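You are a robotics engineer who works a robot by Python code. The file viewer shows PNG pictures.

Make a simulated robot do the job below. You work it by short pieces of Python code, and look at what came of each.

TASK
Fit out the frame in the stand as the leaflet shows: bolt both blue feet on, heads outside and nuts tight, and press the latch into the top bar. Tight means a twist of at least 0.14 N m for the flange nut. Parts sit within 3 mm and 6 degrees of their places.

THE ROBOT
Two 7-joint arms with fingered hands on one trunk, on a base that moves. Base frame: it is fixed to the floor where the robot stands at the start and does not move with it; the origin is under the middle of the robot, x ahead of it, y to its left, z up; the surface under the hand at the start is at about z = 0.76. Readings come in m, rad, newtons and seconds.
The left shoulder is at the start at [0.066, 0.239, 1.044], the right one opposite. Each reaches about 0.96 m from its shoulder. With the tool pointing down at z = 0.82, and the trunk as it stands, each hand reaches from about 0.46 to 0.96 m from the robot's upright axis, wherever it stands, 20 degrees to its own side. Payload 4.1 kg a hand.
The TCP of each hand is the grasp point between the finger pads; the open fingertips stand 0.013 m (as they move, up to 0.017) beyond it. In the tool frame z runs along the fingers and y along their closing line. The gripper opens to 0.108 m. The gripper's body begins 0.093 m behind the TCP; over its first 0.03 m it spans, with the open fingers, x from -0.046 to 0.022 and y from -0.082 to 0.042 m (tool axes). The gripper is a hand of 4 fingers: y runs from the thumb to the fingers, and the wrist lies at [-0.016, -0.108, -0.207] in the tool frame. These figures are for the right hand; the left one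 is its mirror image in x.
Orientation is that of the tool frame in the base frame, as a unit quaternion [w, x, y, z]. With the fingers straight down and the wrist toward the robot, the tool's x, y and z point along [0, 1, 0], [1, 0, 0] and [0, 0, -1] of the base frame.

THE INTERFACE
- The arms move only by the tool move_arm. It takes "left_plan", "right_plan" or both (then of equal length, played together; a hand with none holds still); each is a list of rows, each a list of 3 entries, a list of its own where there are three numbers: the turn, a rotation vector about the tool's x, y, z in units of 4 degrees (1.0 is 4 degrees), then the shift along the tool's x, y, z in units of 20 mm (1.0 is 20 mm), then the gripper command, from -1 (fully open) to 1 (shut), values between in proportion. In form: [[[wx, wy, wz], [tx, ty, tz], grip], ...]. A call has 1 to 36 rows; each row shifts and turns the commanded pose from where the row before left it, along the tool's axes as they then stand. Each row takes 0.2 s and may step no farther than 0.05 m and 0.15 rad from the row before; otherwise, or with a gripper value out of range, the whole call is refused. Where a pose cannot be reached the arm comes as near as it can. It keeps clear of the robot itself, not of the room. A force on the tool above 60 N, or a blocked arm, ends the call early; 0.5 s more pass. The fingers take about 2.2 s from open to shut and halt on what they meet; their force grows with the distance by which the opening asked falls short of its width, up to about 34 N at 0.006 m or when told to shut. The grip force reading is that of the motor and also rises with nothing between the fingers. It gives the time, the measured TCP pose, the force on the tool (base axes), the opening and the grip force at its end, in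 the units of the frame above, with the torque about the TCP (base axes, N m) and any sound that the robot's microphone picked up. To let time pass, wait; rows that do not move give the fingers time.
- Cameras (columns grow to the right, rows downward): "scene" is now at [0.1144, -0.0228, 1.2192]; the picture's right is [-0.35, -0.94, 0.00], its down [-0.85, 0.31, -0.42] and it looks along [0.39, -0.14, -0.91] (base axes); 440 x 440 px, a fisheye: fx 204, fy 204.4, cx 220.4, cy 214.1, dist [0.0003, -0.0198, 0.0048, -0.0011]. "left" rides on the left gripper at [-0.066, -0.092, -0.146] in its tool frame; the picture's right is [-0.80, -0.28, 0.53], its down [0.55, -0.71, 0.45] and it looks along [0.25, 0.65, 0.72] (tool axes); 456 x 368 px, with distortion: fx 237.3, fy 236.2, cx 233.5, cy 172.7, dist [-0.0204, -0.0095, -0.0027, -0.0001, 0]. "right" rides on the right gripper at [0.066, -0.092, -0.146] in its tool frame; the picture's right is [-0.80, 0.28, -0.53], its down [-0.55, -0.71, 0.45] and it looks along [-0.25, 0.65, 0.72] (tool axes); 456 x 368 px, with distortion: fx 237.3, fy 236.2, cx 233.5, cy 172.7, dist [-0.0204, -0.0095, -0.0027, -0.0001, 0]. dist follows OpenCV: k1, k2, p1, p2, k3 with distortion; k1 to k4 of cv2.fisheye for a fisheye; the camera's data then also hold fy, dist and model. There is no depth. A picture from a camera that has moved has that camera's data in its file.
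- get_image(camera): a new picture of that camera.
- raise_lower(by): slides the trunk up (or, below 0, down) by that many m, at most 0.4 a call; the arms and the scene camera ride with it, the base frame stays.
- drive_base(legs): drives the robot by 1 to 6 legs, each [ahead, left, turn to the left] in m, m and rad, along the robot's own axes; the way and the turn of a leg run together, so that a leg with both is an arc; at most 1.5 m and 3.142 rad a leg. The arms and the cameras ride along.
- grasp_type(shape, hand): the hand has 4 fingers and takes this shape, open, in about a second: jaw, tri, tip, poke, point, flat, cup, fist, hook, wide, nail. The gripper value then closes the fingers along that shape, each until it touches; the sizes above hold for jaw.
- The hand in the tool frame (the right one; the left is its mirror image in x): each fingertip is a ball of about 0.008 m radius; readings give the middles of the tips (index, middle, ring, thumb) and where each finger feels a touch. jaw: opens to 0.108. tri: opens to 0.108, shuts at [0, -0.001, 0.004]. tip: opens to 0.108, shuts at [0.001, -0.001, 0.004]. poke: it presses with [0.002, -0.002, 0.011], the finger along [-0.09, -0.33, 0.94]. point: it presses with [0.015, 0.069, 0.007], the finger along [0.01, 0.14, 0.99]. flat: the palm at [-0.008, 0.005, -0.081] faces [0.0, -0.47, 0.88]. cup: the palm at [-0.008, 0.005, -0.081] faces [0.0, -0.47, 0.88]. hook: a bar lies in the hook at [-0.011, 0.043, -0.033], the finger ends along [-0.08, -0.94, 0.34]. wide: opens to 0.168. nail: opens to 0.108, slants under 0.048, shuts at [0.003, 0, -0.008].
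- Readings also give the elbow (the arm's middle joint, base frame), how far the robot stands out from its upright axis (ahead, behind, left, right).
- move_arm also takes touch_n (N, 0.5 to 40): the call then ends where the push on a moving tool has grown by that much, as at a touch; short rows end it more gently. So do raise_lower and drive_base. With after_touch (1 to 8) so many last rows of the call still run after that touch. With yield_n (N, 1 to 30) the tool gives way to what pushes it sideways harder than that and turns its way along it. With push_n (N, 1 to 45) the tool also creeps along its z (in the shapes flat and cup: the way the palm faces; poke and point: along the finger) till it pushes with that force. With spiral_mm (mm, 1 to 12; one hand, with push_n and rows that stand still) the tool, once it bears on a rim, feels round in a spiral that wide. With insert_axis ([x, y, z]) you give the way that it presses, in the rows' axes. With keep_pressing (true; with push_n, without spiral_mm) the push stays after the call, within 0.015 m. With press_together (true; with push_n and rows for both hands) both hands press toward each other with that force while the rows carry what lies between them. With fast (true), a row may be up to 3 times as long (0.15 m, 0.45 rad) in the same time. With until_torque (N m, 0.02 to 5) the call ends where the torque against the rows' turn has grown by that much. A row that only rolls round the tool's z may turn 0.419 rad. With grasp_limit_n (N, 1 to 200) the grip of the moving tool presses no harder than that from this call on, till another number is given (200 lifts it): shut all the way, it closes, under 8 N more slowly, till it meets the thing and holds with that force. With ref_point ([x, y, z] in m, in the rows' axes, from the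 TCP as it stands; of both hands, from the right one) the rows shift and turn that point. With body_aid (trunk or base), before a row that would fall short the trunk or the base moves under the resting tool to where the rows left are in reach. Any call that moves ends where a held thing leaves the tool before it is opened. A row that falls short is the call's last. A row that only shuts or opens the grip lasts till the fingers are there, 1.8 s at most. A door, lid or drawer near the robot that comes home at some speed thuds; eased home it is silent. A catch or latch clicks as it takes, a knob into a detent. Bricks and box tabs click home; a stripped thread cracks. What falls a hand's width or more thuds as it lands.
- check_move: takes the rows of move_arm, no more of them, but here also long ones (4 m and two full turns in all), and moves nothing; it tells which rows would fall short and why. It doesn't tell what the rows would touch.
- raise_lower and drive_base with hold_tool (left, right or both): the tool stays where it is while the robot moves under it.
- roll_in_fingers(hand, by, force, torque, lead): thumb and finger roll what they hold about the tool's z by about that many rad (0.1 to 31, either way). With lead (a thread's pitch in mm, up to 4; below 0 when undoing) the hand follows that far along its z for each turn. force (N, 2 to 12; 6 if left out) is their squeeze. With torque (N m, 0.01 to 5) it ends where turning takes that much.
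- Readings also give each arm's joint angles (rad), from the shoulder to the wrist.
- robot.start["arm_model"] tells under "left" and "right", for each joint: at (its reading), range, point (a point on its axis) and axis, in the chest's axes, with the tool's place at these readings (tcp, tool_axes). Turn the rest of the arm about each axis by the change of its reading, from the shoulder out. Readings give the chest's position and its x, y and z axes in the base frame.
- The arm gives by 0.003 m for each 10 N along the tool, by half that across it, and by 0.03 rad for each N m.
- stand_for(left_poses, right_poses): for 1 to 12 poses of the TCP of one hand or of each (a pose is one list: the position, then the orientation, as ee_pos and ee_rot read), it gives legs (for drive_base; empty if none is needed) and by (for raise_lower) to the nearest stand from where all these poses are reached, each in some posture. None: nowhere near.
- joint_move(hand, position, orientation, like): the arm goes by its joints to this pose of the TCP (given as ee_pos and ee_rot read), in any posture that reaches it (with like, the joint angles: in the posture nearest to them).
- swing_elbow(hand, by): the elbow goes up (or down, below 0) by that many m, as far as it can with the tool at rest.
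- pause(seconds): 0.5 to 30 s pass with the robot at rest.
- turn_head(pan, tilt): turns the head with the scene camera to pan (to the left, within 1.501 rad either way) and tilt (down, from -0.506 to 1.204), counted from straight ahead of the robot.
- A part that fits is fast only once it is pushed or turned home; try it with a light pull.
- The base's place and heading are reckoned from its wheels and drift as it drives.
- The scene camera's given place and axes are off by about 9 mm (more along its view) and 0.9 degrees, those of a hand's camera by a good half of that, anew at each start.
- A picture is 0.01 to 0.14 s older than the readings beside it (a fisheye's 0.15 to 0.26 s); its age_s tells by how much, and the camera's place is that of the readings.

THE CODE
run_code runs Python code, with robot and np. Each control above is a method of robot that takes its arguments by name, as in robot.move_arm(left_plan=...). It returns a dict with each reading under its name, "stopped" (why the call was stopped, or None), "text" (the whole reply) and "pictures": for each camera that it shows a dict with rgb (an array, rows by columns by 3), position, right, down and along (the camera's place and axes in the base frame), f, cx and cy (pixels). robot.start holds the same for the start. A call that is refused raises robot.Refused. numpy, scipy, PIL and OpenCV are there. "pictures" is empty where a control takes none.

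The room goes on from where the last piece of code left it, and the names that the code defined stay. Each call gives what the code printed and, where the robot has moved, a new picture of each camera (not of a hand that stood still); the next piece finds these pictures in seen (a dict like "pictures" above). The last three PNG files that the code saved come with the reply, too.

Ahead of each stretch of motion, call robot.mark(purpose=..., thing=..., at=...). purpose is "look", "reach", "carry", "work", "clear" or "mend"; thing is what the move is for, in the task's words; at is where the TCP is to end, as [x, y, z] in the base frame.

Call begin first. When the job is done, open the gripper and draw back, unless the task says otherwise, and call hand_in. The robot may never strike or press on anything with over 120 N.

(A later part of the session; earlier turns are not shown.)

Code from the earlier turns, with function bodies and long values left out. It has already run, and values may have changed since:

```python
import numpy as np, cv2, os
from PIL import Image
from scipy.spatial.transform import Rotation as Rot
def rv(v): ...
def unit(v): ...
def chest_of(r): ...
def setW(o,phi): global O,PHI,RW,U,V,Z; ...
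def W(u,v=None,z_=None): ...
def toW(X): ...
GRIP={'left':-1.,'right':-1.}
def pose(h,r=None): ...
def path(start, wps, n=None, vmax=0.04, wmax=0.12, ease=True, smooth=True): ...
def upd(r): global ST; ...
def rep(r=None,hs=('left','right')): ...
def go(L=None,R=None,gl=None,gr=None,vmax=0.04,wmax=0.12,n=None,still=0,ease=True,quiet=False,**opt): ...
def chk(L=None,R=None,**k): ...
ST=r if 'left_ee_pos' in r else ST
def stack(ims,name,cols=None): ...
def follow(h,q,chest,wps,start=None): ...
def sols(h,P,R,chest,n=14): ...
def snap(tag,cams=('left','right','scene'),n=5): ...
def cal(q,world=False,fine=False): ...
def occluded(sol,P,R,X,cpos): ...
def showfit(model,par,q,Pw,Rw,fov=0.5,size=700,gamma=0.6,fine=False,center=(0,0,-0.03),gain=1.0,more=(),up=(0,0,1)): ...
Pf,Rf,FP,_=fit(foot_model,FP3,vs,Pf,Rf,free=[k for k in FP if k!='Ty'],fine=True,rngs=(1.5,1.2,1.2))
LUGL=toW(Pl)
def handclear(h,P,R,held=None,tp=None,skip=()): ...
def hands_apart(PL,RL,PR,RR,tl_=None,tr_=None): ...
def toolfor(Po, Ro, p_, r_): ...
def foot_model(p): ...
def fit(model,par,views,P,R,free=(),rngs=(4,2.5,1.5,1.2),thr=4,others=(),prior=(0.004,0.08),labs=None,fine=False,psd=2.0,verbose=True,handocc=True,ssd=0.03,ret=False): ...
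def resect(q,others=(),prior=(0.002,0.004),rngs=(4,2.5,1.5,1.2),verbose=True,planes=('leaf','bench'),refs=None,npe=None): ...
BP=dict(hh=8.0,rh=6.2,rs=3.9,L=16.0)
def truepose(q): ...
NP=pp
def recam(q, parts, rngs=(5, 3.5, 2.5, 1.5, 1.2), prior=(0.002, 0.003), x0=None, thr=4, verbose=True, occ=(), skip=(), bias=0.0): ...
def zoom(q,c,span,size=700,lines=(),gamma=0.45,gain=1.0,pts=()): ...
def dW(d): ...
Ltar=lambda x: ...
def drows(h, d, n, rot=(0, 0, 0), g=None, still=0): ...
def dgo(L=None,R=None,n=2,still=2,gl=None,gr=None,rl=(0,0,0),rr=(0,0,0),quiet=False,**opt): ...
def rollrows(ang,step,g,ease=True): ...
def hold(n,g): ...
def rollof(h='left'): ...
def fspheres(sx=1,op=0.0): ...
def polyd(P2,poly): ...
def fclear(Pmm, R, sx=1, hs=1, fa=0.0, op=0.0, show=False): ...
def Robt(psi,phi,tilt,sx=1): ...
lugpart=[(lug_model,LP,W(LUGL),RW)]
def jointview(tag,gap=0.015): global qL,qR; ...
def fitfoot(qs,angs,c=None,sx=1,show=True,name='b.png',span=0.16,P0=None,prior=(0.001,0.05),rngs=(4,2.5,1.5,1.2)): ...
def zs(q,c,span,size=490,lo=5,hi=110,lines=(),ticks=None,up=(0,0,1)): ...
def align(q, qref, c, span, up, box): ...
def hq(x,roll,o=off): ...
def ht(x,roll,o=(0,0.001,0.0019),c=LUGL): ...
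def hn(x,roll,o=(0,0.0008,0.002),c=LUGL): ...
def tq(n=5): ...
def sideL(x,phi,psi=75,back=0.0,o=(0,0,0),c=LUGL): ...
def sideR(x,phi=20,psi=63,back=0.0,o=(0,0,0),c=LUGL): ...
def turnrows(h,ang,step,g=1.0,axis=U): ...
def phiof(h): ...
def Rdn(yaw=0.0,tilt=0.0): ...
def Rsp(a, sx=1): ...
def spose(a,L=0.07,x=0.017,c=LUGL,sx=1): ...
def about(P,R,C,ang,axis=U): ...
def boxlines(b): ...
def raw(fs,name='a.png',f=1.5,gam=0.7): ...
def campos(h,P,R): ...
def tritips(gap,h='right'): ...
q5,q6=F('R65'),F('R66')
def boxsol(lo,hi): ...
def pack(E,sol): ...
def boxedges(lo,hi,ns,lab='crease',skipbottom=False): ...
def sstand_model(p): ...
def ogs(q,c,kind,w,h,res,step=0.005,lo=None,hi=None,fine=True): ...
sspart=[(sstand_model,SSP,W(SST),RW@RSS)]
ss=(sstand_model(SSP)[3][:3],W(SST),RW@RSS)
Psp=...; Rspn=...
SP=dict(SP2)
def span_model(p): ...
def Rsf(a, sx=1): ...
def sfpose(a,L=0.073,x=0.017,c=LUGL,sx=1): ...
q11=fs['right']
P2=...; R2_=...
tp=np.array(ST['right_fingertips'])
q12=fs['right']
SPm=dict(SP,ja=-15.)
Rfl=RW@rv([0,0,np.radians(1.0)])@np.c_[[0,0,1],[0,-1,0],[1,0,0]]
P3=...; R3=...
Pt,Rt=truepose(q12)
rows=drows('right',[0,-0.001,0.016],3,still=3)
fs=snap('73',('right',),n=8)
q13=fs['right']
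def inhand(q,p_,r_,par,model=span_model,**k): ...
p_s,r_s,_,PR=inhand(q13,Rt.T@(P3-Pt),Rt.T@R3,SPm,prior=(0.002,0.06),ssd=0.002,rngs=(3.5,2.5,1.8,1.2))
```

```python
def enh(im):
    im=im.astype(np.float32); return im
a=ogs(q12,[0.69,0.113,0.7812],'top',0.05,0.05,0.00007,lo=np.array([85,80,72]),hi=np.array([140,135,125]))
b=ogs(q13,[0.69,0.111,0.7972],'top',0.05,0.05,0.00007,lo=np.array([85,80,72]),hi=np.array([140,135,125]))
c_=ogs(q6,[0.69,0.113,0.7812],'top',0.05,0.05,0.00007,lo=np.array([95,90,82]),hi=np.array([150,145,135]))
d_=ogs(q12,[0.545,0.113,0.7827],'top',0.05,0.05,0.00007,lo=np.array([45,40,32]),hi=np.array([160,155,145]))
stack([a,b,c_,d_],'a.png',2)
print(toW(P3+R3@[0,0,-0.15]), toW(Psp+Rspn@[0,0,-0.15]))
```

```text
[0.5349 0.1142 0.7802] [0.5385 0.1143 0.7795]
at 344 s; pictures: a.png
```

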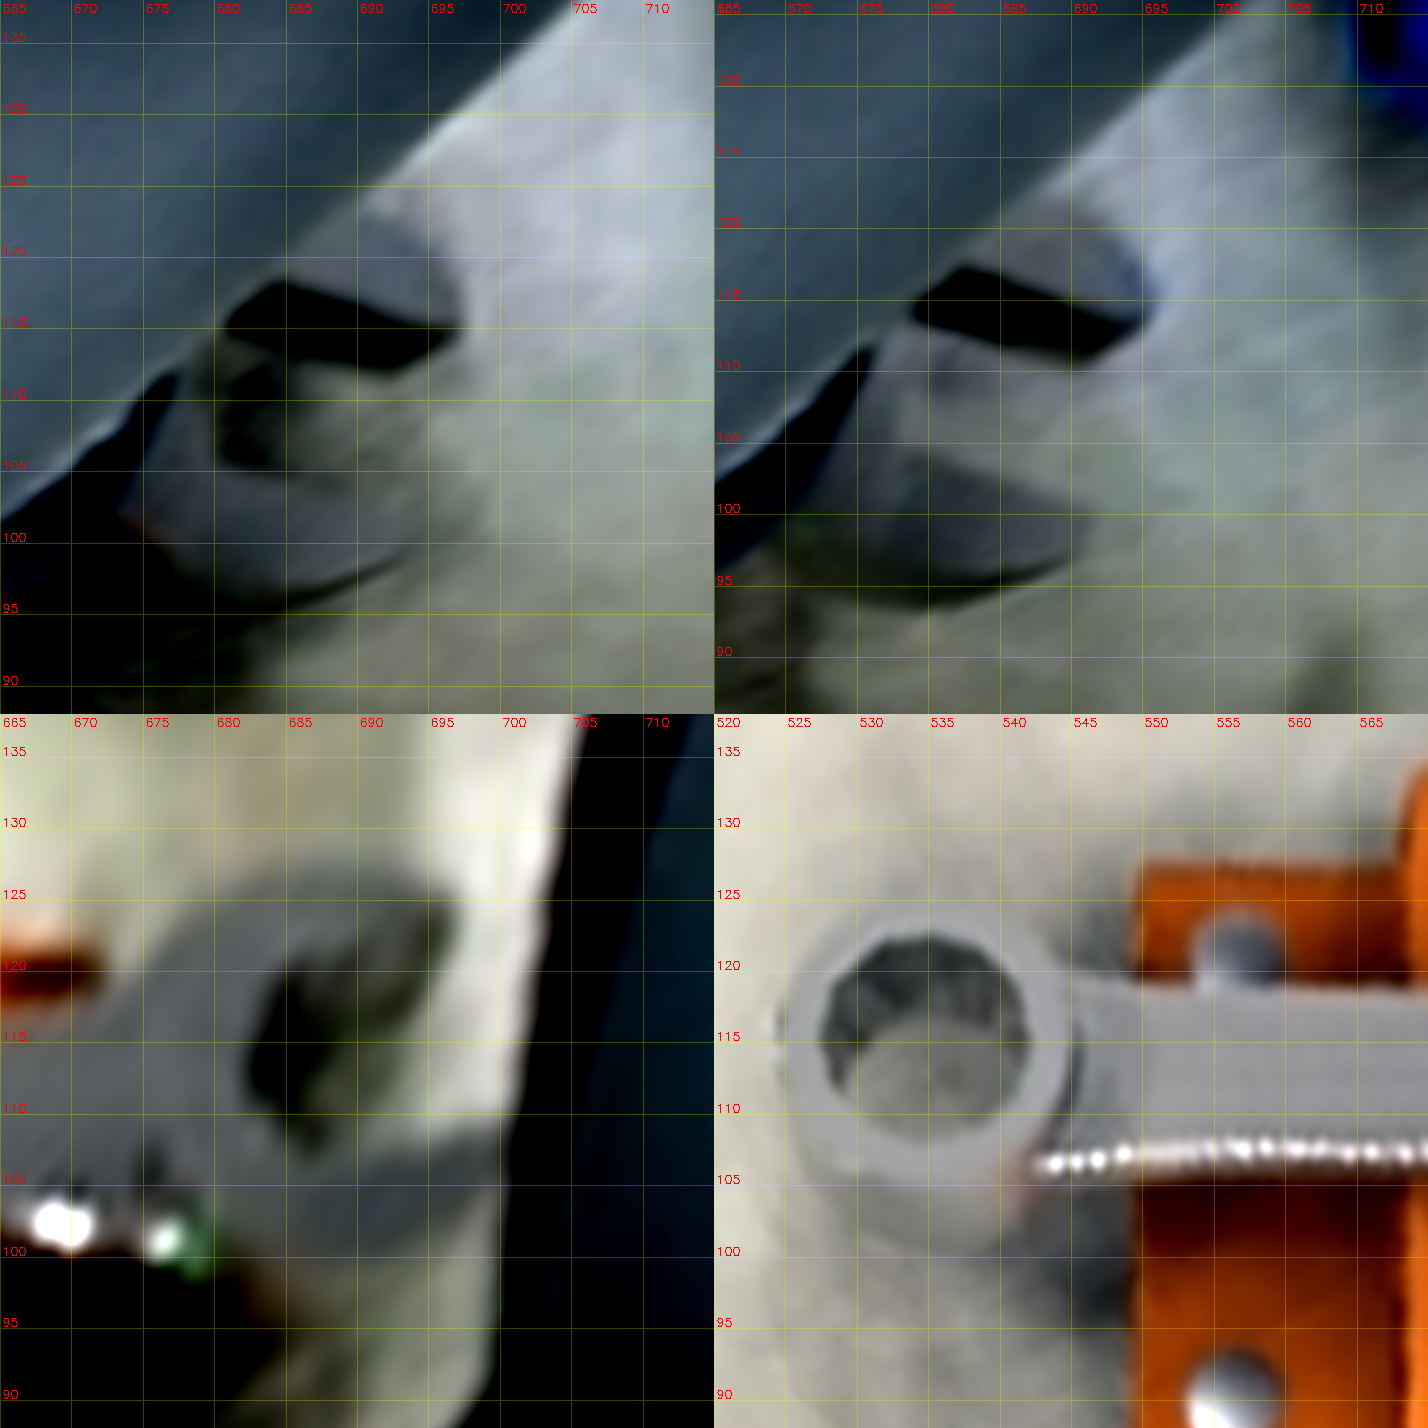

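```python
SP.update(L=151.,tip=9.5); SPm=dict(SP,ja=-15.)
# local frame of the spanner in the right tool
zz=unit(np.array([-0.151,-0.0023,0])); xx=np.array([0,0,-1.]); r_s=np.c_[xx,np.cross(zz,xx),zz]; p_s=np.array([-0.0719,-0.0052,0.0035])
print(NP); print(BP)
qL=snap('74',('left',),n=12)['left']; resect(qL)
c=W(LUGL+[0.008,0,0])
stack([zs(qL,c,0.07,size=700,lo=3,hi=90),zs(qL,W(LUGL+[0.016,0,0]),0.035,size=700,lo=3,hi=90)],'a.png')
```

```text
{'rf': 8.1, 'tf': 1.5, 'af': 6.4, 'h': 6.7, 'rb': 3.6}
{'hh': 8.0, 'rh': 6.25, 'rs': 3.95, 'L': 33.0, 'ch': 1.2}
L74 pts 336 edges 239 rms 0.13 0.3 TCP err W mm [ 1.1 -0.2 -0.6] rot mrad [0.7 3.1 2.4]
at 344 s; pictures: a.png
```

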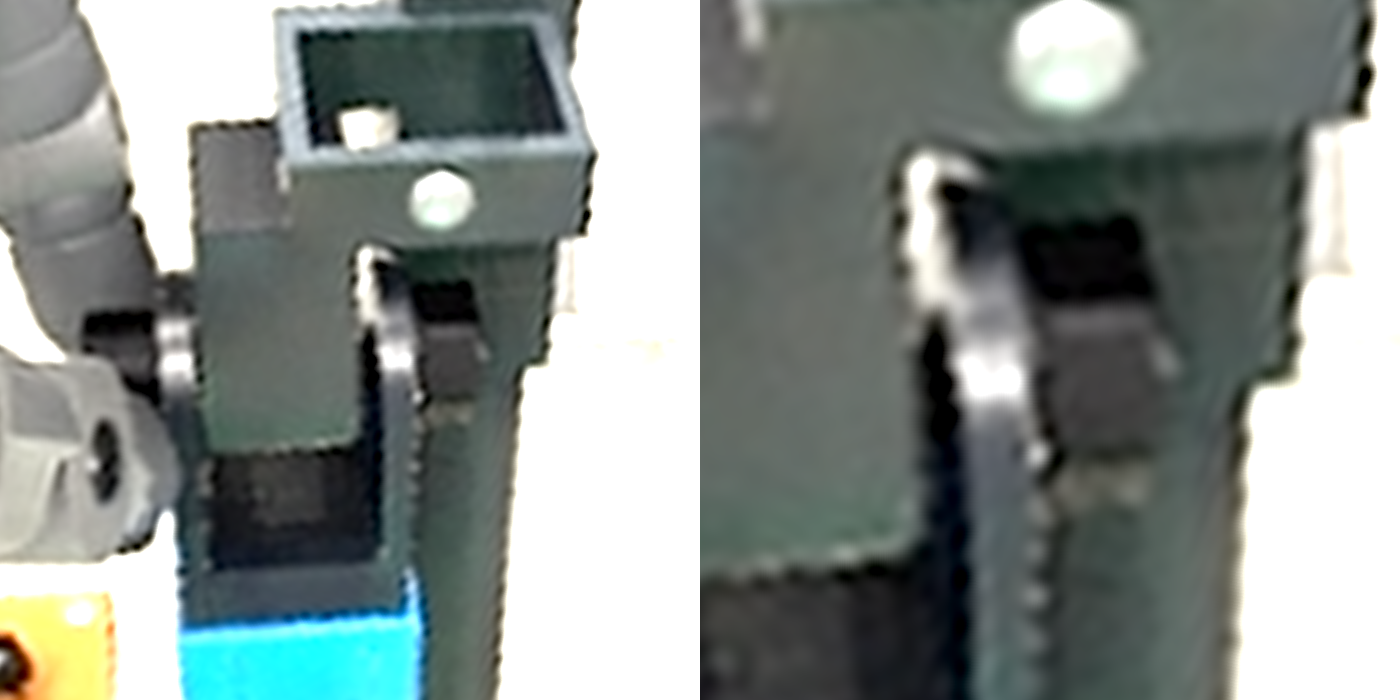

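```python
def hexlines(c,e,x0,x1,rc=0.0075):
    a=np.radians(e+60*np.arange(7)); L=[]
    P=lambda x:np.array([W(c+[x,-rc*np.cos(b),rc*np.sin(b)]) for b in a])
    A,B=P(x0),P(x1); return [B]+[np.array([A[i],B[i]]) for i in range(6)]
cn=LUGL+[0,0,0]
ln=hexlines(cn,-1,0.0137,0.0195)
stack([zs(qL,W(LUGL+[0.016,0,0]),0.035,size=700,lo=3,hi=90,lines=ln)],'a.png')
Pf,Rf=fitfoot([qL],[-8,0,8],show=False,prior=(0.0005,0.1))
def jawpose(e,back=0.0,x=0.0172,c=LUGL,sx=1,p=None,r=None,ja=-15.):
    # spanner pose with the jaw on the nut; e = elevation of the throat (deg) seen from the nut, above the front
    b=np.radians(e); dj=np.array([0,np.cos(b),-np.sin(b)])
    a=np.radians(ja); dl=np.array([0,-np.sin(a),np.cos(a)]); xl=np.array([1.,0,0])
    xw=np.array([sx*1.,0,0]); Rw=np.c_[xw,dj,np.cross(xw,dj)]@np.c_[xl,dl,np.cross(xl,dl)].T
    Po=W(c+[sx*x,0,0]-back*dj); Ro=RW@Rw
    return toolfor(Po,Ro,p_s if p is None else p,r_s if r is None else r)
ch=chest_of(ST); tr_=ST['right_fingertips']; pl_=pose('left')
for e,b in ((-1,0.04),(-1,0),(12,0),(25,0)):
    P_,R_=jawpose(e,b); print(e,b,toW(P_).round(4),(RW.T@R_).round(2).T.tolist(),hands_apart(*pl_,P_,R_,tl_=ST['left_fingertips'],tr_=tr_),handclear('right',P_,R_,tp=tr_))
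P_,R_=jawpose(-1,0.03)
for s_ in sols('right',P_,R_,ch,n=16)[:6]: print('    ',np.round(s_[1:3],3),s_[3:])
```

```text
-8 score 124.0 rel to lug mm [ 0.85 -0.19 -0.79] rot deg [ 3.15 -0.13  0.76]
0 score 123.4 rel to lug mm [ 0.84 -0.23 -0.82] rot deg [ 3.45 -0.15  0.77]
8 score 124.3 rel to lug mm [ 0.85 -0.26 -0.84] rot deg [ 3.69 -0.16  0.73]
-1 0.04 [-0.0011 -0.1329  0.9783] [[0.0, -0.96, -0.29], [-0.0, -0.29, 0.96], [-1.0, -0.0, 0.0]] (0.0553, 'th0-f3') (0.0693, 'th1-footL')
-1 0 [-0.0011 -0.0929  0.979 ] [[0.0, -0.96, -0.29], [-0.0, -0.29, 0.96], [-1.0, -0.0, 0.0]] (0.0337, 'th0-f3') (0.0296, 'th1-footL')
12 0 [-0.0011 -0.0947  0.9952] [[0.0, -1.0, -0.07], [-0.0, -0.07, 1.0], [-1.0, -0.0, 0.0]] (0.0269, 'th0-f3') (0.029, 'f3-footL')
25 0 [-0.0011 -0.0928  1.0114] [[0.0, -0.99, 0.16], [-0.0, 0.16, 0.99], [-1.0, -0.0, 0.0]] (0.0223, 'th0-f3') (0.0276, 'f3-footL')
     [0.4   0.082] ('wr-lugL', array([ 0.17,  0.26,  0.13,  1.85,  2.46, -1.46, -1.45]), array([ 0.24, -0.41,  0.81]))
     [0.41  0.082] ('wr-lugL', array([ 0.17,  0.24,  0.14,  1.85,  2.45, -1.48, -1.43]), array([ 0.24, -0.41,  0.81]))
     [0.43  0.082] ('wr-lugL', array([ 0.17,  0.22,  0.16,  1.85,  2.43, -1.49, -1.42]), array([ 0.23, -0.41,  0.81]))
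     [0.45  0.082] ('wr-lugL', array([ 0.17,  0.13,  0.24,  1.86,  2.37, -1.56, -1.35]), array([ 0.2 , -0.41,  0.8 ]))
     [0.25  0.082] ('wr-lugL', array([ 0.18,  0.42, -0.02,  1.82,  2.61, -1.36, -1.6 ]), array([ 0.3 , -0.4 ,  0.83]))
     [0.25  0.082] ('wr-lugL', array([ 0.18,  0.42, -0.02,  1.82,  2.61, -1.36, -1.6 ]), array([ 0.3 , -0.4 ,  0.83]))
at 344 s; pictures: a.png
```

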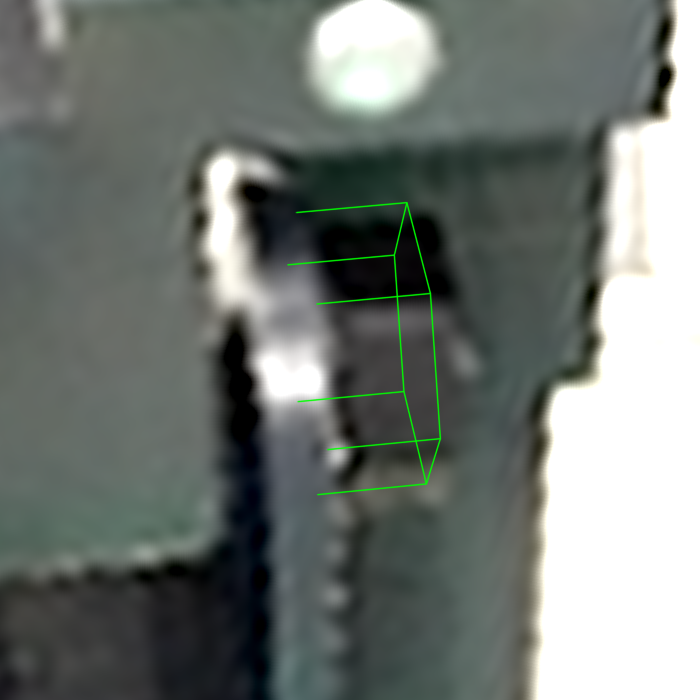

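```python
cnut=LUGL+[0,-0.0003,-0.0006]
heldS=span_model(SPm)[0][::6]@r_s.T+p_s
def mid(Ra,Rb,f): return Ra@rv(Rot.from_matrix(Ra.T@Rb).as_rotvec()*f)
Pe,Re=jawpose(-1,0.034,x=0.0182,c=cnut)
Ra=Rdn(0,35)
ws=[(W(0.622,0.085,0.83),Rdn(0,4)),(W(0.626,0.01,0.86),Rdn(0,17)),(W(0.60,-0.08,0.89),Ra),(W(0.50,-0.15,0.91),mid(Ra,Re,0.15)),(W(0.25,-0.18,0.95),mid(Ra,Re,0.6)),(W(0.06,-0.16,0.975),mid(Ra,Re,0.95)),(Pe,Re)]
n=path(pose('right'),ws,None,0.035,0.1); ps=path(pose('right'),ws,n,0.035,0.1); print(n)
print([handclear('right',*x,held=heldS,tp=tr_,skip=('sstand',)) for x in ps[::2]])
for x in follow('right',np.array(ST['right_joint angles']),ch,ws): print('   ',x)
chk(R=ws,vmax=0.035,wmax=0.1)
```

```text
30
[(0.0294, 'cam-lugR'), (0.0464, 'cam-lugR'), (0.0631, 'held-postR'), (0.0682, 'held-postR'), (0.0811, 'f0-lugR'), (0.0931, 'f2-lugR'), (0.1029, 'f2-lugR'), (0.1064, 'held-lugR'), (0.1208, 'held-postR'), (0.1594, 'held-postR'), (0.1851, 'wrist-tubeR'), (0.1709, 'wrist-clampR'), (0.1417, 'held-tubeL'), (0.081, 'held-tubeL'), (0.0191, 'held-footL')]
    (array([ 1.11,  1.36, -2.07,  0.85,  0.27,  0.47,  1.76]), np.float64(0.0), (np.float64(0.062), 'fore-lugR'), (array([ 0.48, -0.3 ,  1.17]), array([ 0.64, -0.04,  1.03])))
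    (array([ 0.47,  1.65, -1.2 ,  1.38,  0.67,  0.2 ,  1.07]), np.float64(0.0), (np.float64(0.065), 'wr-lugR'), (array([ 0.52, -0.43,  1.19]), array([ 0.64, -0.15,  1.03])))
    (array([-0.61,  1.33,  0.16,  1.73,  0.85,  0.08,  0.47]), np.float64(0.0), (np.float64(0.076), 'wr-lugR'), (array([ 0.51, -0.6 ,  1.1 ]), array([ 0.62, -0.29,  1.  ])))
    (array([-0.92,  1.3 ,  0.26,  1.94,  0.77,  0.42,  0.48]), np.float64(0.0), (np.float64(0.119), 'wr-lugR'), (array([ 0.5 , -0.66,  1.14]), array([ 0.57, -0.36,  0.98])))
    (array([-0.5 ,  1.34, -0.32,  2.04,  0.43,  1.02,  0.47]), np.float64(0.0), (np.float64(0.154), 'wr-lugR'), (array([ 0.51, -0.58,  1.08]), array([ 0.45, -0.3 ,  0.91])))
    (array([ 0.2 ,  0.99, -0.8 ,  1.87,  0.08,  1.22,  0.62]), np.float64(0.0), (np.float64(0.145), 'wr-clampR'), (array([ 0.45, -0.41,  0.95]), array([ 0.27, -0.13,  0.88])))
    (array([ 0.37,  0.84, -0.88,  1.75,  0.04,  1.22,  0.65]), np.float64(0.0), (np.float64(0.085), 'wr-lugL'), (array([ 0.4 , -0.35,  0.93]), array([ 0.21, -0.08,  0.88])))
30 rows: every row is in reach
at 344 s; pictures: scene
```

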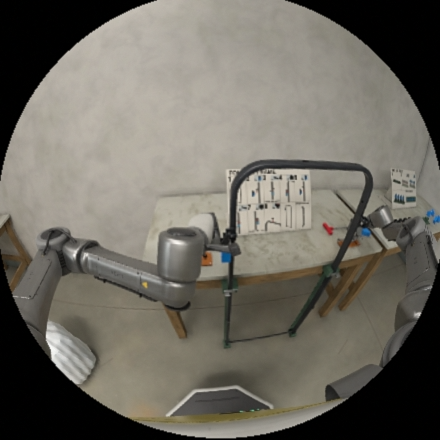

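```python
ws[-1]=(Pe+dW([0.003,0,0]),Re)
robot.mark(purpose='carry',thing='spanner',at=ws[-1][0].tolist())
go(R=ws,vmax=0.035,wmax=0.1,still=1); print(ST['right_fingertips'])
fs=snap('75',('left','right'),n=8); qL,qR=fs['left'],fs['right']; resect(qL)
p2,r2,_,PR=inhand(dict(qR,e=np.zeros(6)),p_s,r_s,SPm,prior=(0.001,0.04),ssd=0.002,rngs=(3.5,2.5,1.8,1.2)); print(p2,r2.round(3))
raw([qL,qR])
```

```text
t 351.9 stopped: None
  right W [ 0.0062 -0.1306  0.9733] z [-1.    -0.006 -0.003] y [-0.001 -0.294  0.956] F [ 0.3  0.2 -0.2] T [-0.01 -0.02  0.  ] gap 0.0088 gf 10.9 q [0.339, 0.819, -0.829, 1.728, -0.012, 1.253, 0.691]
  * left_touch [[-0.0011, 0.007, 0.0038], None, None, [-0.0012, -0.005, 0.0029]]
  * right_touch [[0.009, 0.0051, 0.0034], [-0.0095, 0.0046, 0.0042], None, [0.0004, -0.008, 0.003]]
  * right joints allow a turn about the tool's z of [2.094, -4.538]
[[0.0092, 0.0111, 0.0044], [-0.0094, 0.0104, 0.0036], [-0.027, -0.003, -0.0711], [-0.0002, -0.0143, 0.0032]]
L75 pts 313 edges 242 rms 0.11 0.29 TCP err W mm [ 1.1 -0.1 -1.1] rot mrad [2.2 2.3 2.4]
n [109] rms px 0.28 moved mm [-0.1  0.5 -2.4] deg [-0.8 -0.2 -0.4] sd [0.36 0.12 0.24] [0.16 0.28 0.51] scale [0.001] {}
[-0.0717 -0.0077  0.0036] [[-0.004  0.03  -1.   ]
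 [ 0.008 -1.    -0.03 ]
 [-1.    -0.008  0.004]]
at 352 s; pictures: scene, right, a.png
```

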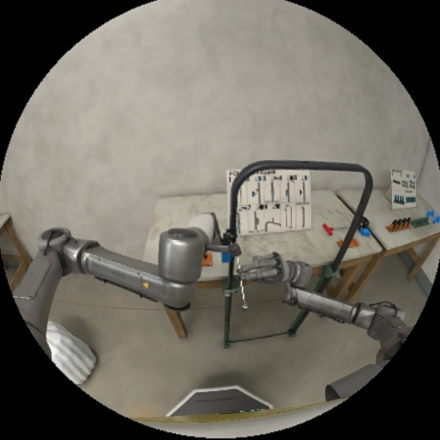

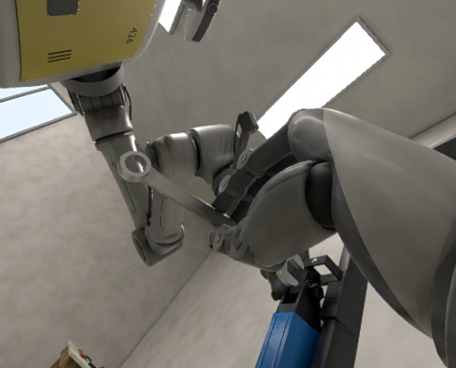

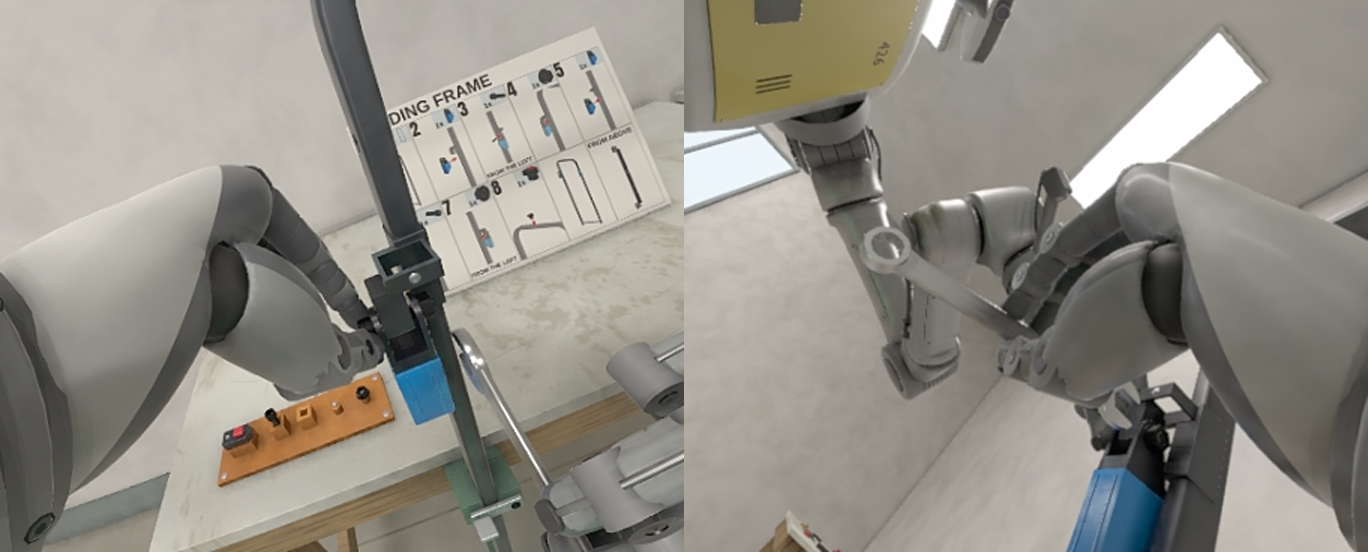

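```python
def spanview(qL,qR,p2,r2,c=None,e=-1,x0=None,par=None,fitit=True,hx=(0.0149,0.0208),parts=None,hold='right',rngs=(4,2.5,1.8,1.2),span=(0.085,0.085)):
    c=cnut if c is None else c; par=SPm if par is None else par; parts=lugpart if parts is None else parts
    qh=qR if hold=='right' else qL
    Pt,Rt=pose(hold); sp=(span_model(par)[3],Pt+Rt@p2,Rt@r2)
    recam(qh,parts,x0=x0,rngs=(5,3.5,2.5,1.5,1.2) if x0 is None else (3,2,1.5,1.2),occ=[sp,(foot_model(FP)[3],Pf,Rf)])
    Pt,Rt=truepose(qh); P,R=Pt+Rt@p2,Rt@r2
    if fitit: P,R,_,_=fit(span_model,par,[(qL,None),(qR,None)],P,R,fine=True,prior=(0.0015,0.03),ssd=0.002,rngs=rngs,others=[(m(p_)[3],P_,R_) for m,p_,P_,R_ in parts])
    a=np.radians(par['ja']); dj=RW.T@R@[0,-np.sin(a),np.cos(a)]; xw=RW.T@R[:,0]
    print('jaw rel. nut mm',((toW(P)-c)*1000).round(2),'e',round(np.degrees(np.arctan2(-dj[2],dj[1])),1),'normal',xw.round(3),'in hand',Rt.T@(P-Pt))
    ln=hexlines(c,e,*hx); ims=[]
    X=span_model(par); Xw=X[0]@R.T+P; cc=(P+W(c+[np.mean(hx),0,0]))/2
    for q,s_ in zip((qL,qR),span):
        cq=cal(q,fine=True); ok=~occluded(X[3],P,R,Xw,cq['position'])
        ims.append(zoom(q,cc,s_,lines=ln,pts=[(x,0) for x in Xw[ok]],gamma=0.55))
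    ims+=[zoom(q,cc,s_,gamma=0.55) for q,s_ in zip((qL,qR),span)]
    stack(ims,'a.png',2); return P,R
Pj,Rj=spanview(qL,qR,p2,r2)
```

```text
n 66 rms 0.2 TCP err W mm [ 0.4 -0.6  0.2] rot mrad [1.2 2.7 1.2]
n [54, 97] rms px 0.28 moved mm [-0.7 -0.4  0.1] deg [-0.6  0.9  0.2] sd [0.05 0.09 0.11] [0.08 0.11 0.2 ] scale [0.    0.003] {}
jaw rel. nut mm [ 23.55 -37.93  -6.89] e 0.1 normal [ 1.    -0.006  0.001] in hand [-0.0714 -0.0075  0.0043]
at 352 s; pictures: a.png
```

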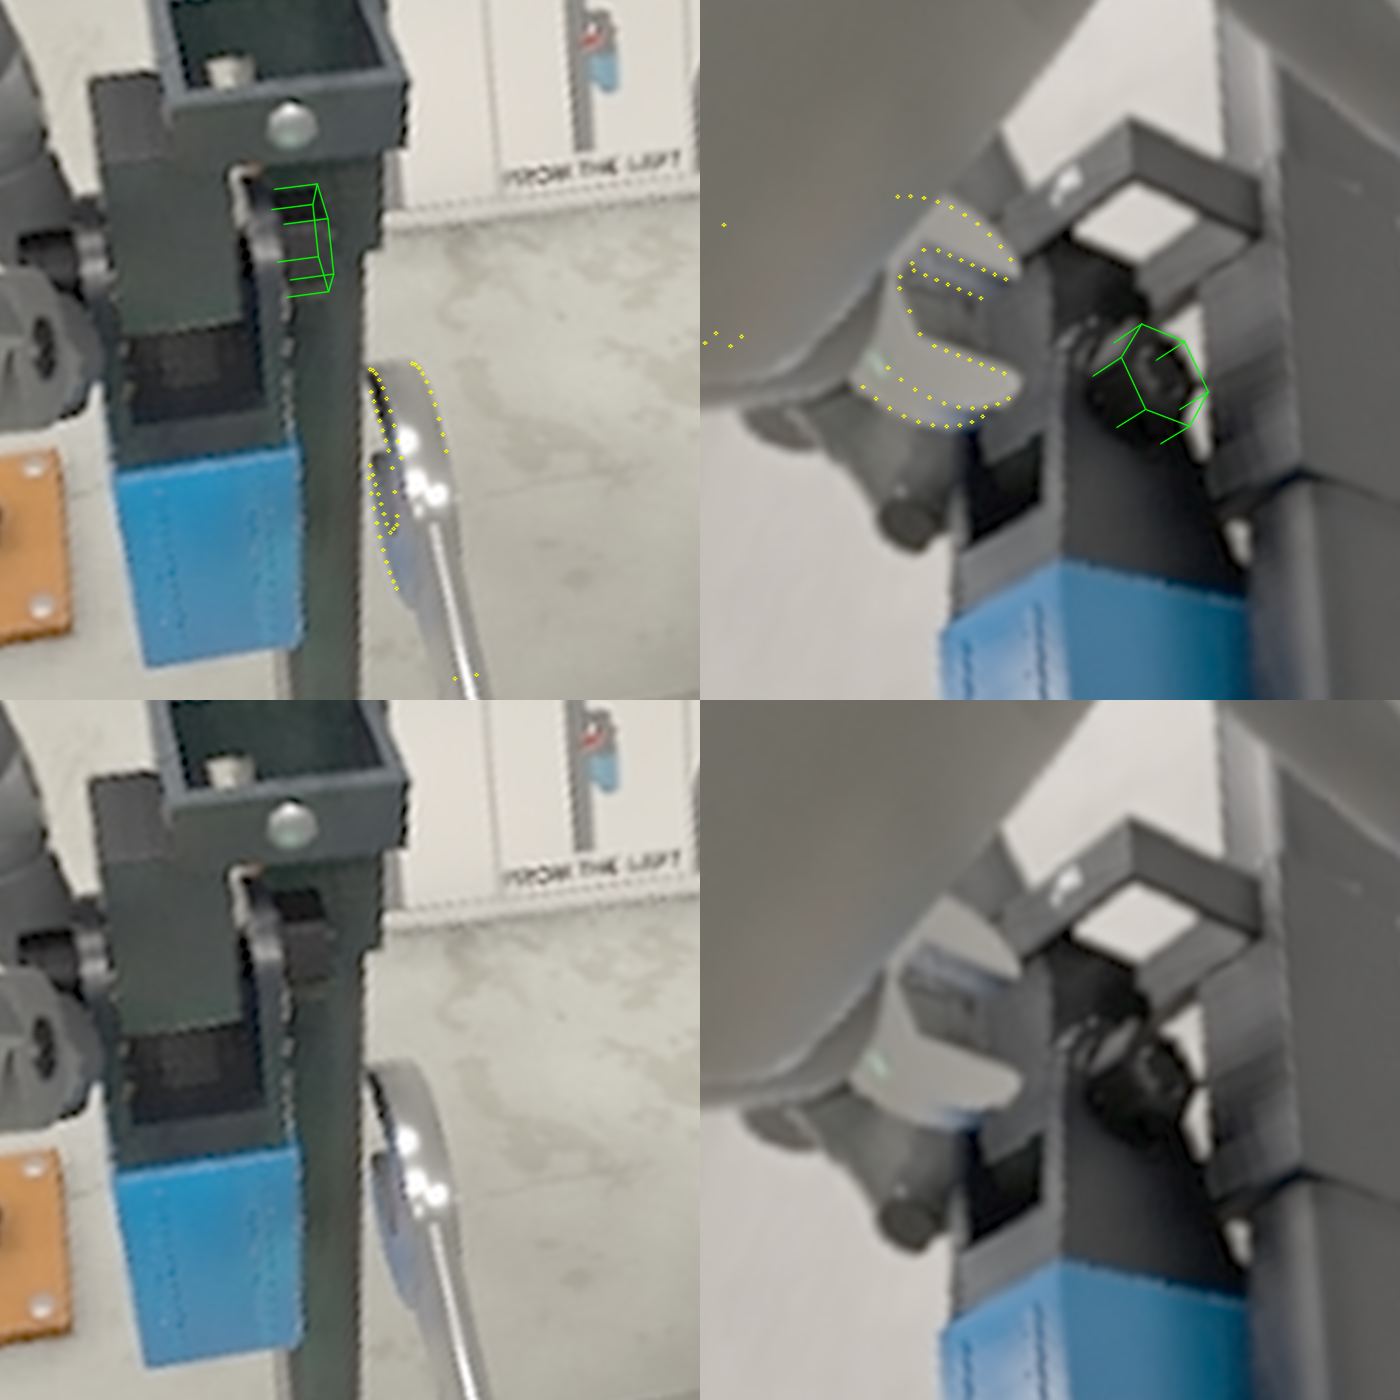

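```python
def storeh(P,R,q):
    Pt,Rt=truepose(q); return Rt.T@(P-Pt),Rt.T@R
p2,r2=storeh(Pj,Rj,qR)
robot.mark(purpose='carry',thing='spanner',at=(pose('right')[0]+dW([-0.0053,0.038,0.0069])).tolist())
dgo(R=[-0.0052,0.0205,0.0068],n=4,still=2,touch_n=3)
e0=qR['e']; fs=snap('76',('left','right'),n=8); qL,qR=fs['left'],fs['right']; resect(qL)
Pj,Rj=spanview(qL,qR,p2,r2,x0=e0,span=(0.06,0.06))
```

```text
t 353.7 stopped: None
  right W [ 0.0007 -0.1101  0.9836] z [-1.    -0.01  -0.004] y [-0.001 -0.294  0.956] F [ 0.5  0.  -1. ] T [-0.02 -0.02 -0.03] gap 0.0088 gf 11.1 q [0.386, 0.801, -0.827, 1.696, 0.002, 1.244, 0.714]
  * left_mean force [-2.04, 1.91, 0.83]
  * left_touch [[-0.0008, 0.0064, 0.0039], None, None, [-0.0005, -0.0049, 0.0028]]
  * right_mean force [-0.13, 0.03, -0.71]
  * right_touch [[0.0082, 0.0047, 0.004], [-0.0095, 0.0047, 0.0045], None, [0.0002, -0.0085, 0.0029]]
  * right joints allow a turn about the tool's z of [4.887, -4.538]
L76 pts 283 edges 237 rms 0.09 0.29 TCP err W mm [ 1.1  0.  -1.4] rot mrad [2.5 1.9 2.2]
n 54 rms 0.21 TCP err W mm [-0.1 -1.4 -0. ] rot mrad [ 1.9  1.3 -1.9]
n [48, 96] rms px 0.28 moved mm [-0.1 -0.1  0.2] deg [-0.1  0.3  2.6] sd [0.06 0.08 0.11] [0.06 0.06 0.27] scale [-0.002  0.003] {}
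jaw rel. nut mm [ 17.42 -18.27   3.44] e 0.2 normal [ 0.999  0.002 -0.043] in hand [-0.0714 -0.0073  0.0044]
at 354 s; pictures: scene, right, a.png
```

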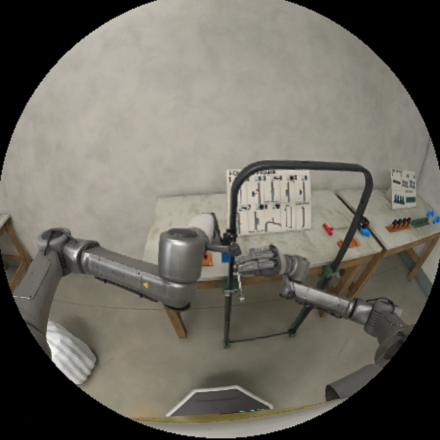

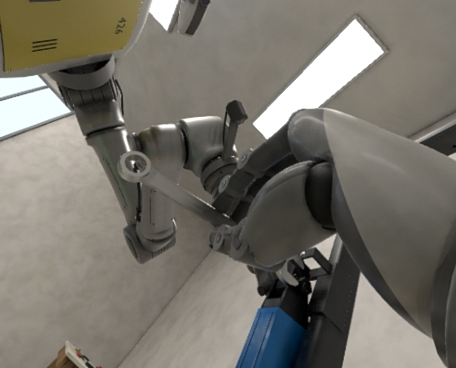

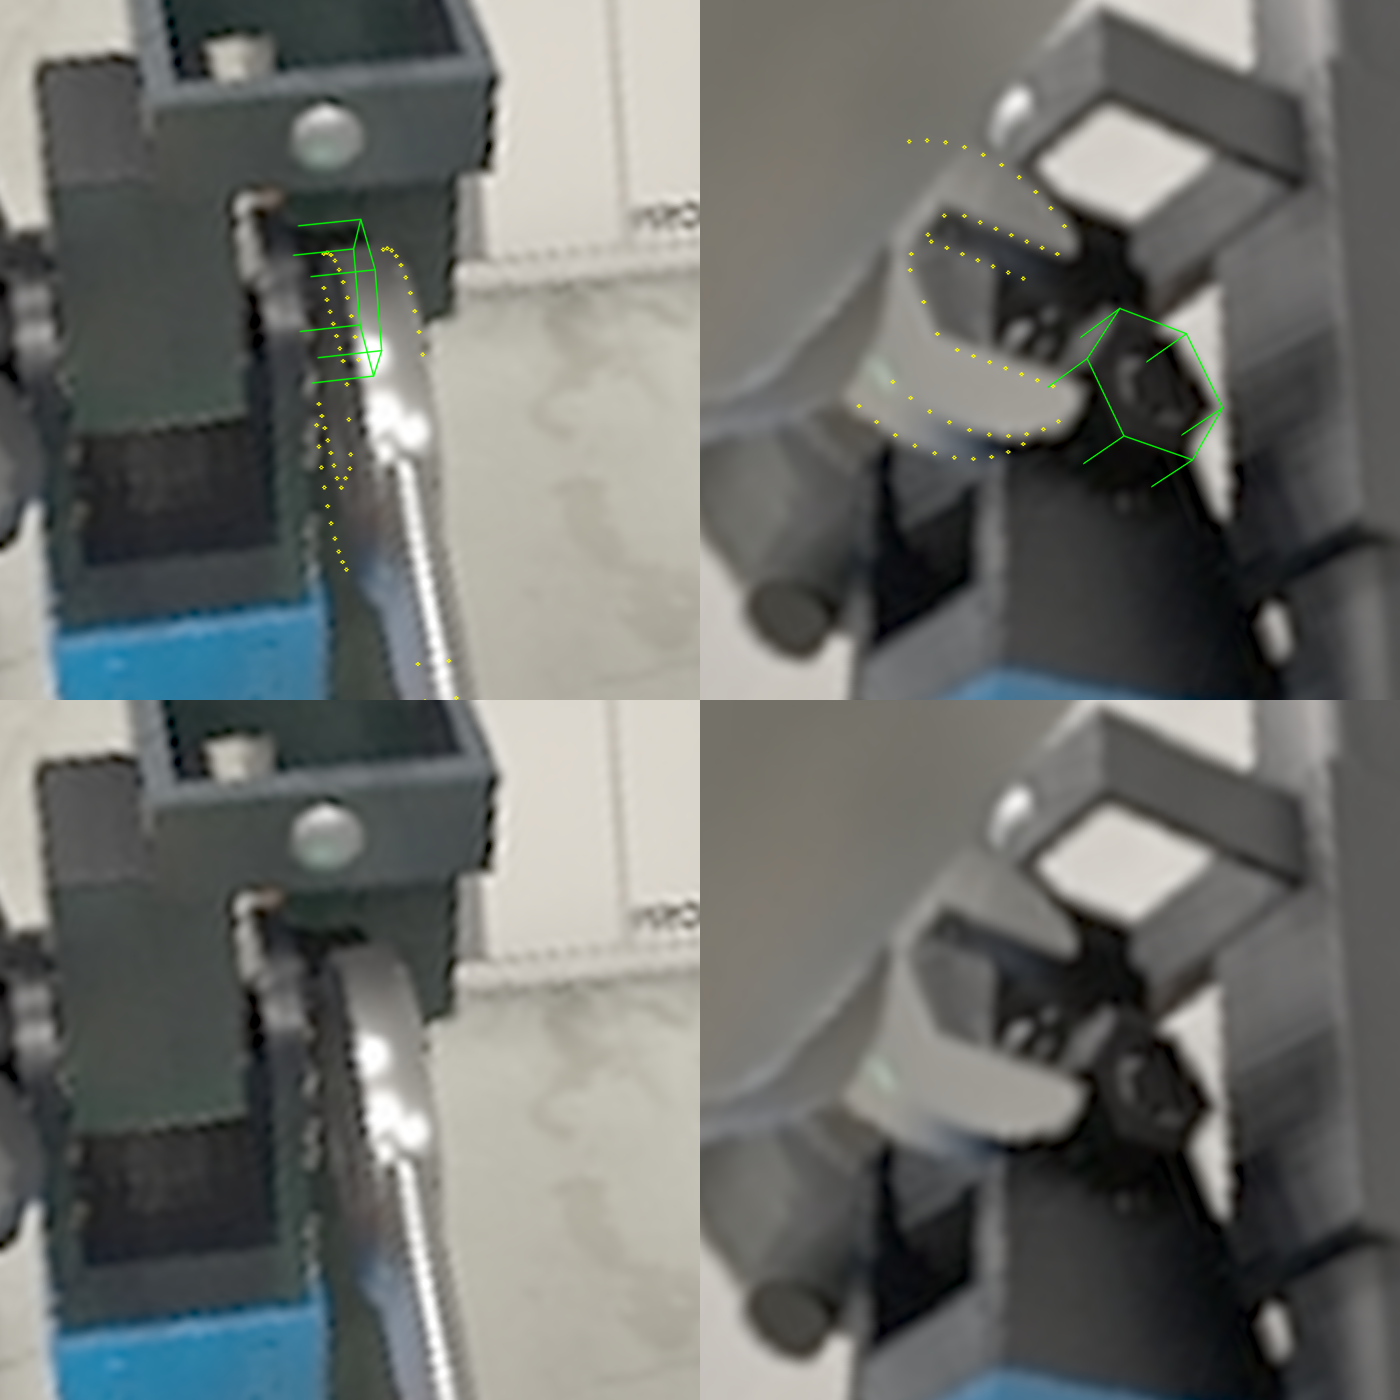

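```python
cnut=LUGL+[0,-0.0005,-0.0009]; SPm['tip']=SP['tip']=10.5
dgo(R=[0.0007,0.002,-0.0037],n=2,still=2,touch_n=3)
e0=qR['e']; fs=snap('77',('left','right'),n=8); qL,qR=fs['left'],fs['right']; resect(qL)
Pj,Rj=spanview(qL,qR,p2,r2,x0=e0,span=(0.05,0.05))
```

```text
t 355.0 stopped: None
  right W [ 0.0001 -0.1082  0.9796] z [-1.    -0.01  -0.004] y [-0.001 -0.294  0.956] F [ 0.4 -0.7 -1.8] T [ 0.03  0.01 -0.02] gap 0.0088 gf 11.6 q [0.389, 0.796, -0.833, 1.679, 0.002, 1.257, 0.712]
  * left_mean force [-2.57, 1.55, 0.87]
  * left_touch [[-0.0007, 0.0067, 0.004], None, None, [-0.0003, -0.0056, 0.003]]
  * right_mean force [0.26, 0.07, -0.82]
  * right_touch [[0.0089, 0.0054, 0.0042], [-0.0089, 0.0052, 0.004], None, [0.0005, -0.0084, 0.0029]]
  * right joints allow a turn about the tool's z of [4.887, -4.538]
L77 pts 283 edges 241 rms 0.1 0.3 TCP err W mm [ 1.1  0.1 -1.3] rot mrad [2.  1.8 2.2]
n 50 rms 0.16 TCP err W mm [ 0.7 -0.7 -0.2] rot mrad [ 2.   1.6 -0.9]
n [50, 100] rms px 0.29 moved mm [ 0.3 -0.1 -0.2] deg [-0.2  0.3  1.4] sd [0.08 0.08 0.12] [0.06 0.07 0.3 ] scale [-0.     0.002] {}
jaw rel. nut mm [ 17.96 -15.52  -0.85] e 0.3 normal [ 1.    -0.003 -0.022] in hand [-0.0712 -0.0077  0.0041]
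at 355 s; pictures: scene, right, a.png
```

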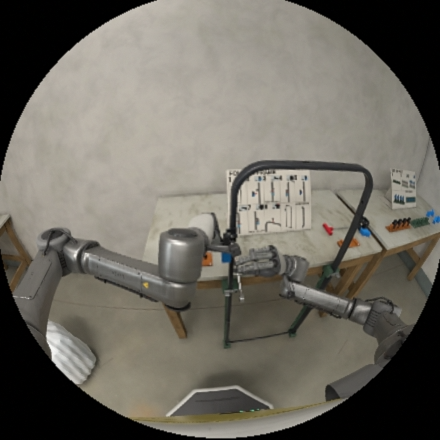

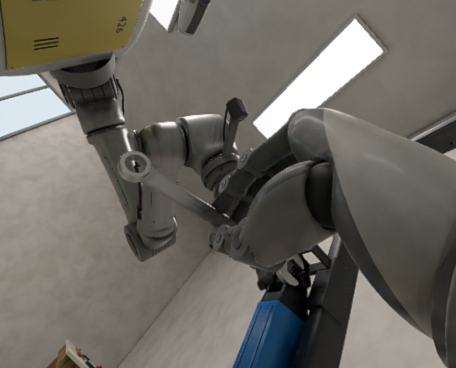

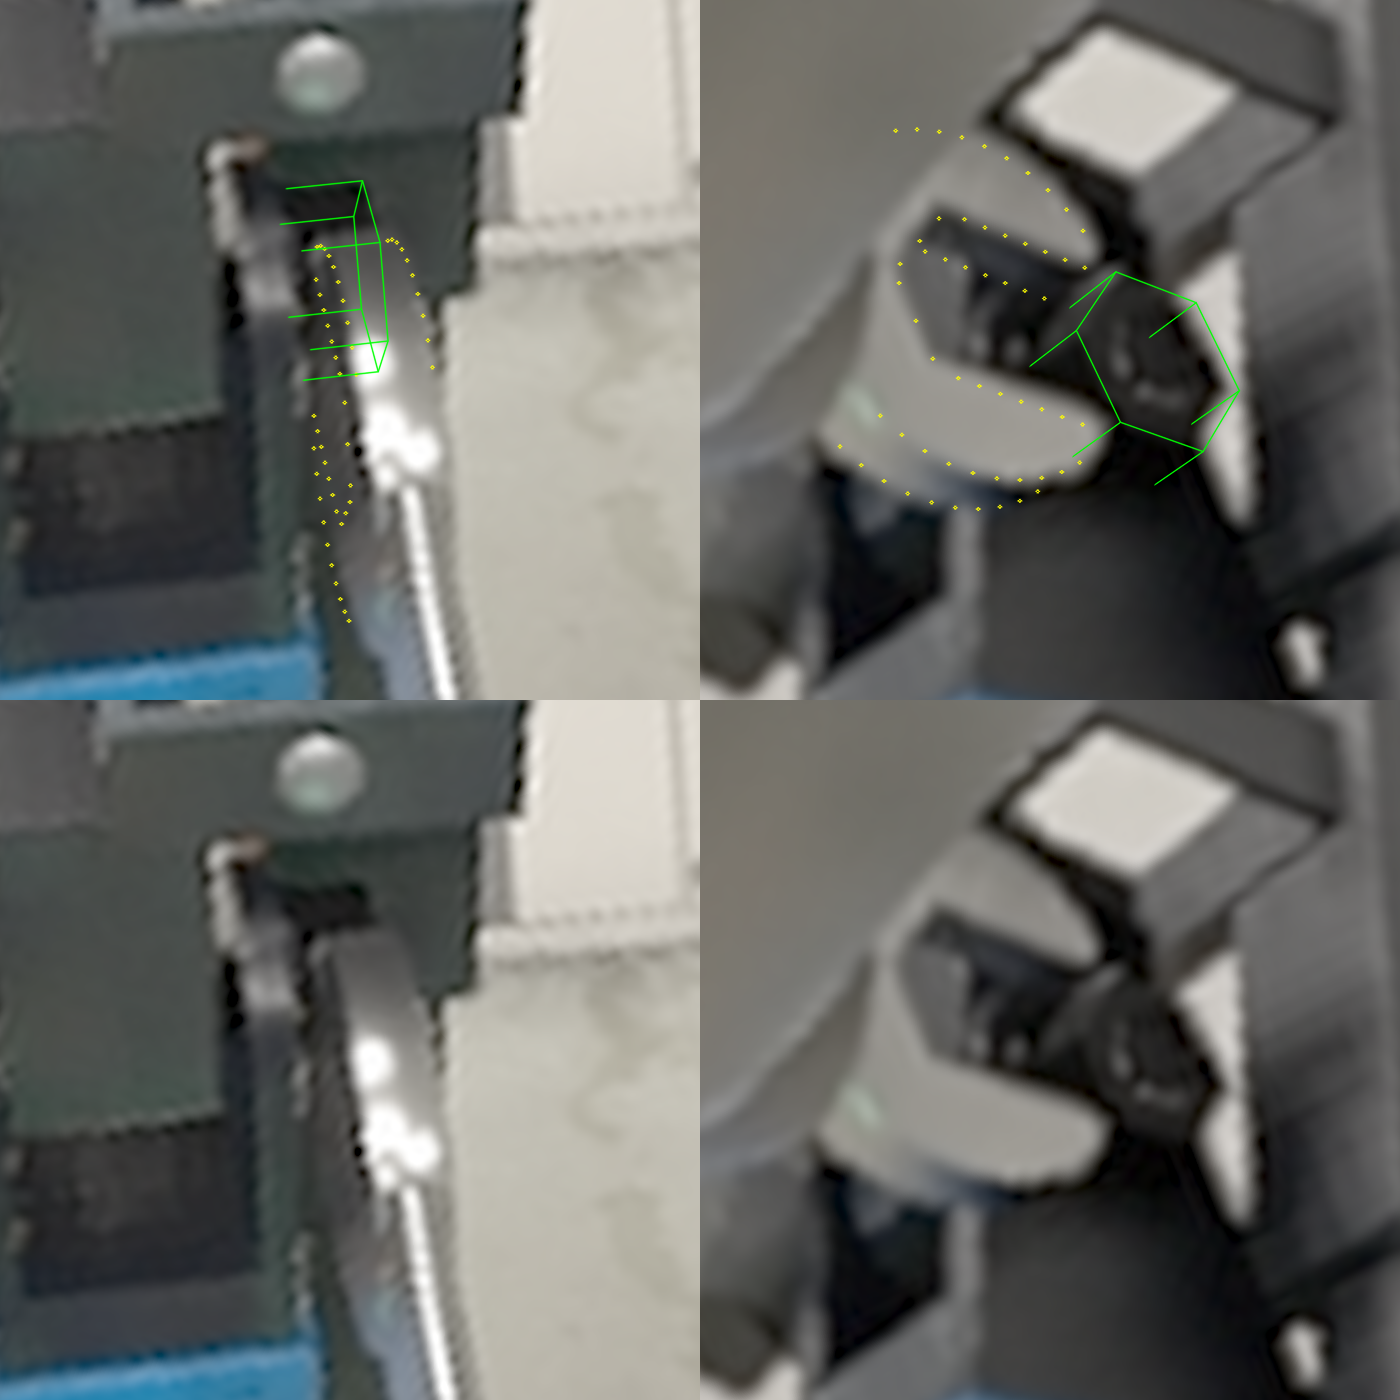

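```python
dgo(R=[0,0.014,0.0004],n=6,still=2,touch_n=3)
e0=qR['e']; fs=snap('78',('left','right'),n=8); qL,qR=fs['left'],fs['right']; resect(qL)
Pj,Rj=spanview(qL,qR,p2,r2,x0=e0,span=(0.05,0.05))
```

```text
t 356.6 stopped: stopped in row 5 (right hand): the force on the tool changed by as much as was asked; the commanded pose now lies on the row's line, as far along as the tool got
  right W [ 0.0006 -0.1028  0.9781] z [-1.    -0.007 -0.005] y [-0.002 -0.297  0.955] F [ 0.2 -1.1 -0.8] T [-0.01 -0.01  0.03] gap 0.0087 gf 11.5 q [0.405, 0.789, -0.834, 1.655, 0.005, 1.267, 0.716]
  * left_touch [[-0.0021, 0.0074, 0.0042], None, None, [-0.0008, -0.005, 0.0035]]
  * right_touch [[0.0093, 0.0051, 0.0038], [-0.0092, 0.006, 0.0044], None, [-0.0001, -0.0074, 0.0037]]
  * right joints allow a turn about the tool's z of [4.887, -4.538]
  * stopped in row 5 (right hand) the force on the tool changed by as much as was asked; the commanded pose now lies on the row's line, as far along as the tool got
L78 pts 271 edges 232 rms 0.13 0.26 TCP err W mm [-0.5 -0.3 -0.3] rot mrad [1.5 3.5 2.4]
n 19 rms 0.12 TCP err W mm [-0.4  5.3  1. ] rot mrad [-4.3  2.1  1.8]
n [66, 99] rms px 0.3 moved mm [-0.4 -0.8  1.4] deg [ 1.2 -0.5 -5. ] sd [0.06 0.1  0.1 ] [0.06 0.06 0.24] scale [-0.     0.001] {}
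jaw rel. nut mm [16.68 -4.81  0.23] e -1.0 normal [ 0.996 -0.019  0.09 ] in hand [-0.071  -0.0059  0.0047]
at 357 s; pictures: scene, right, a.png
```

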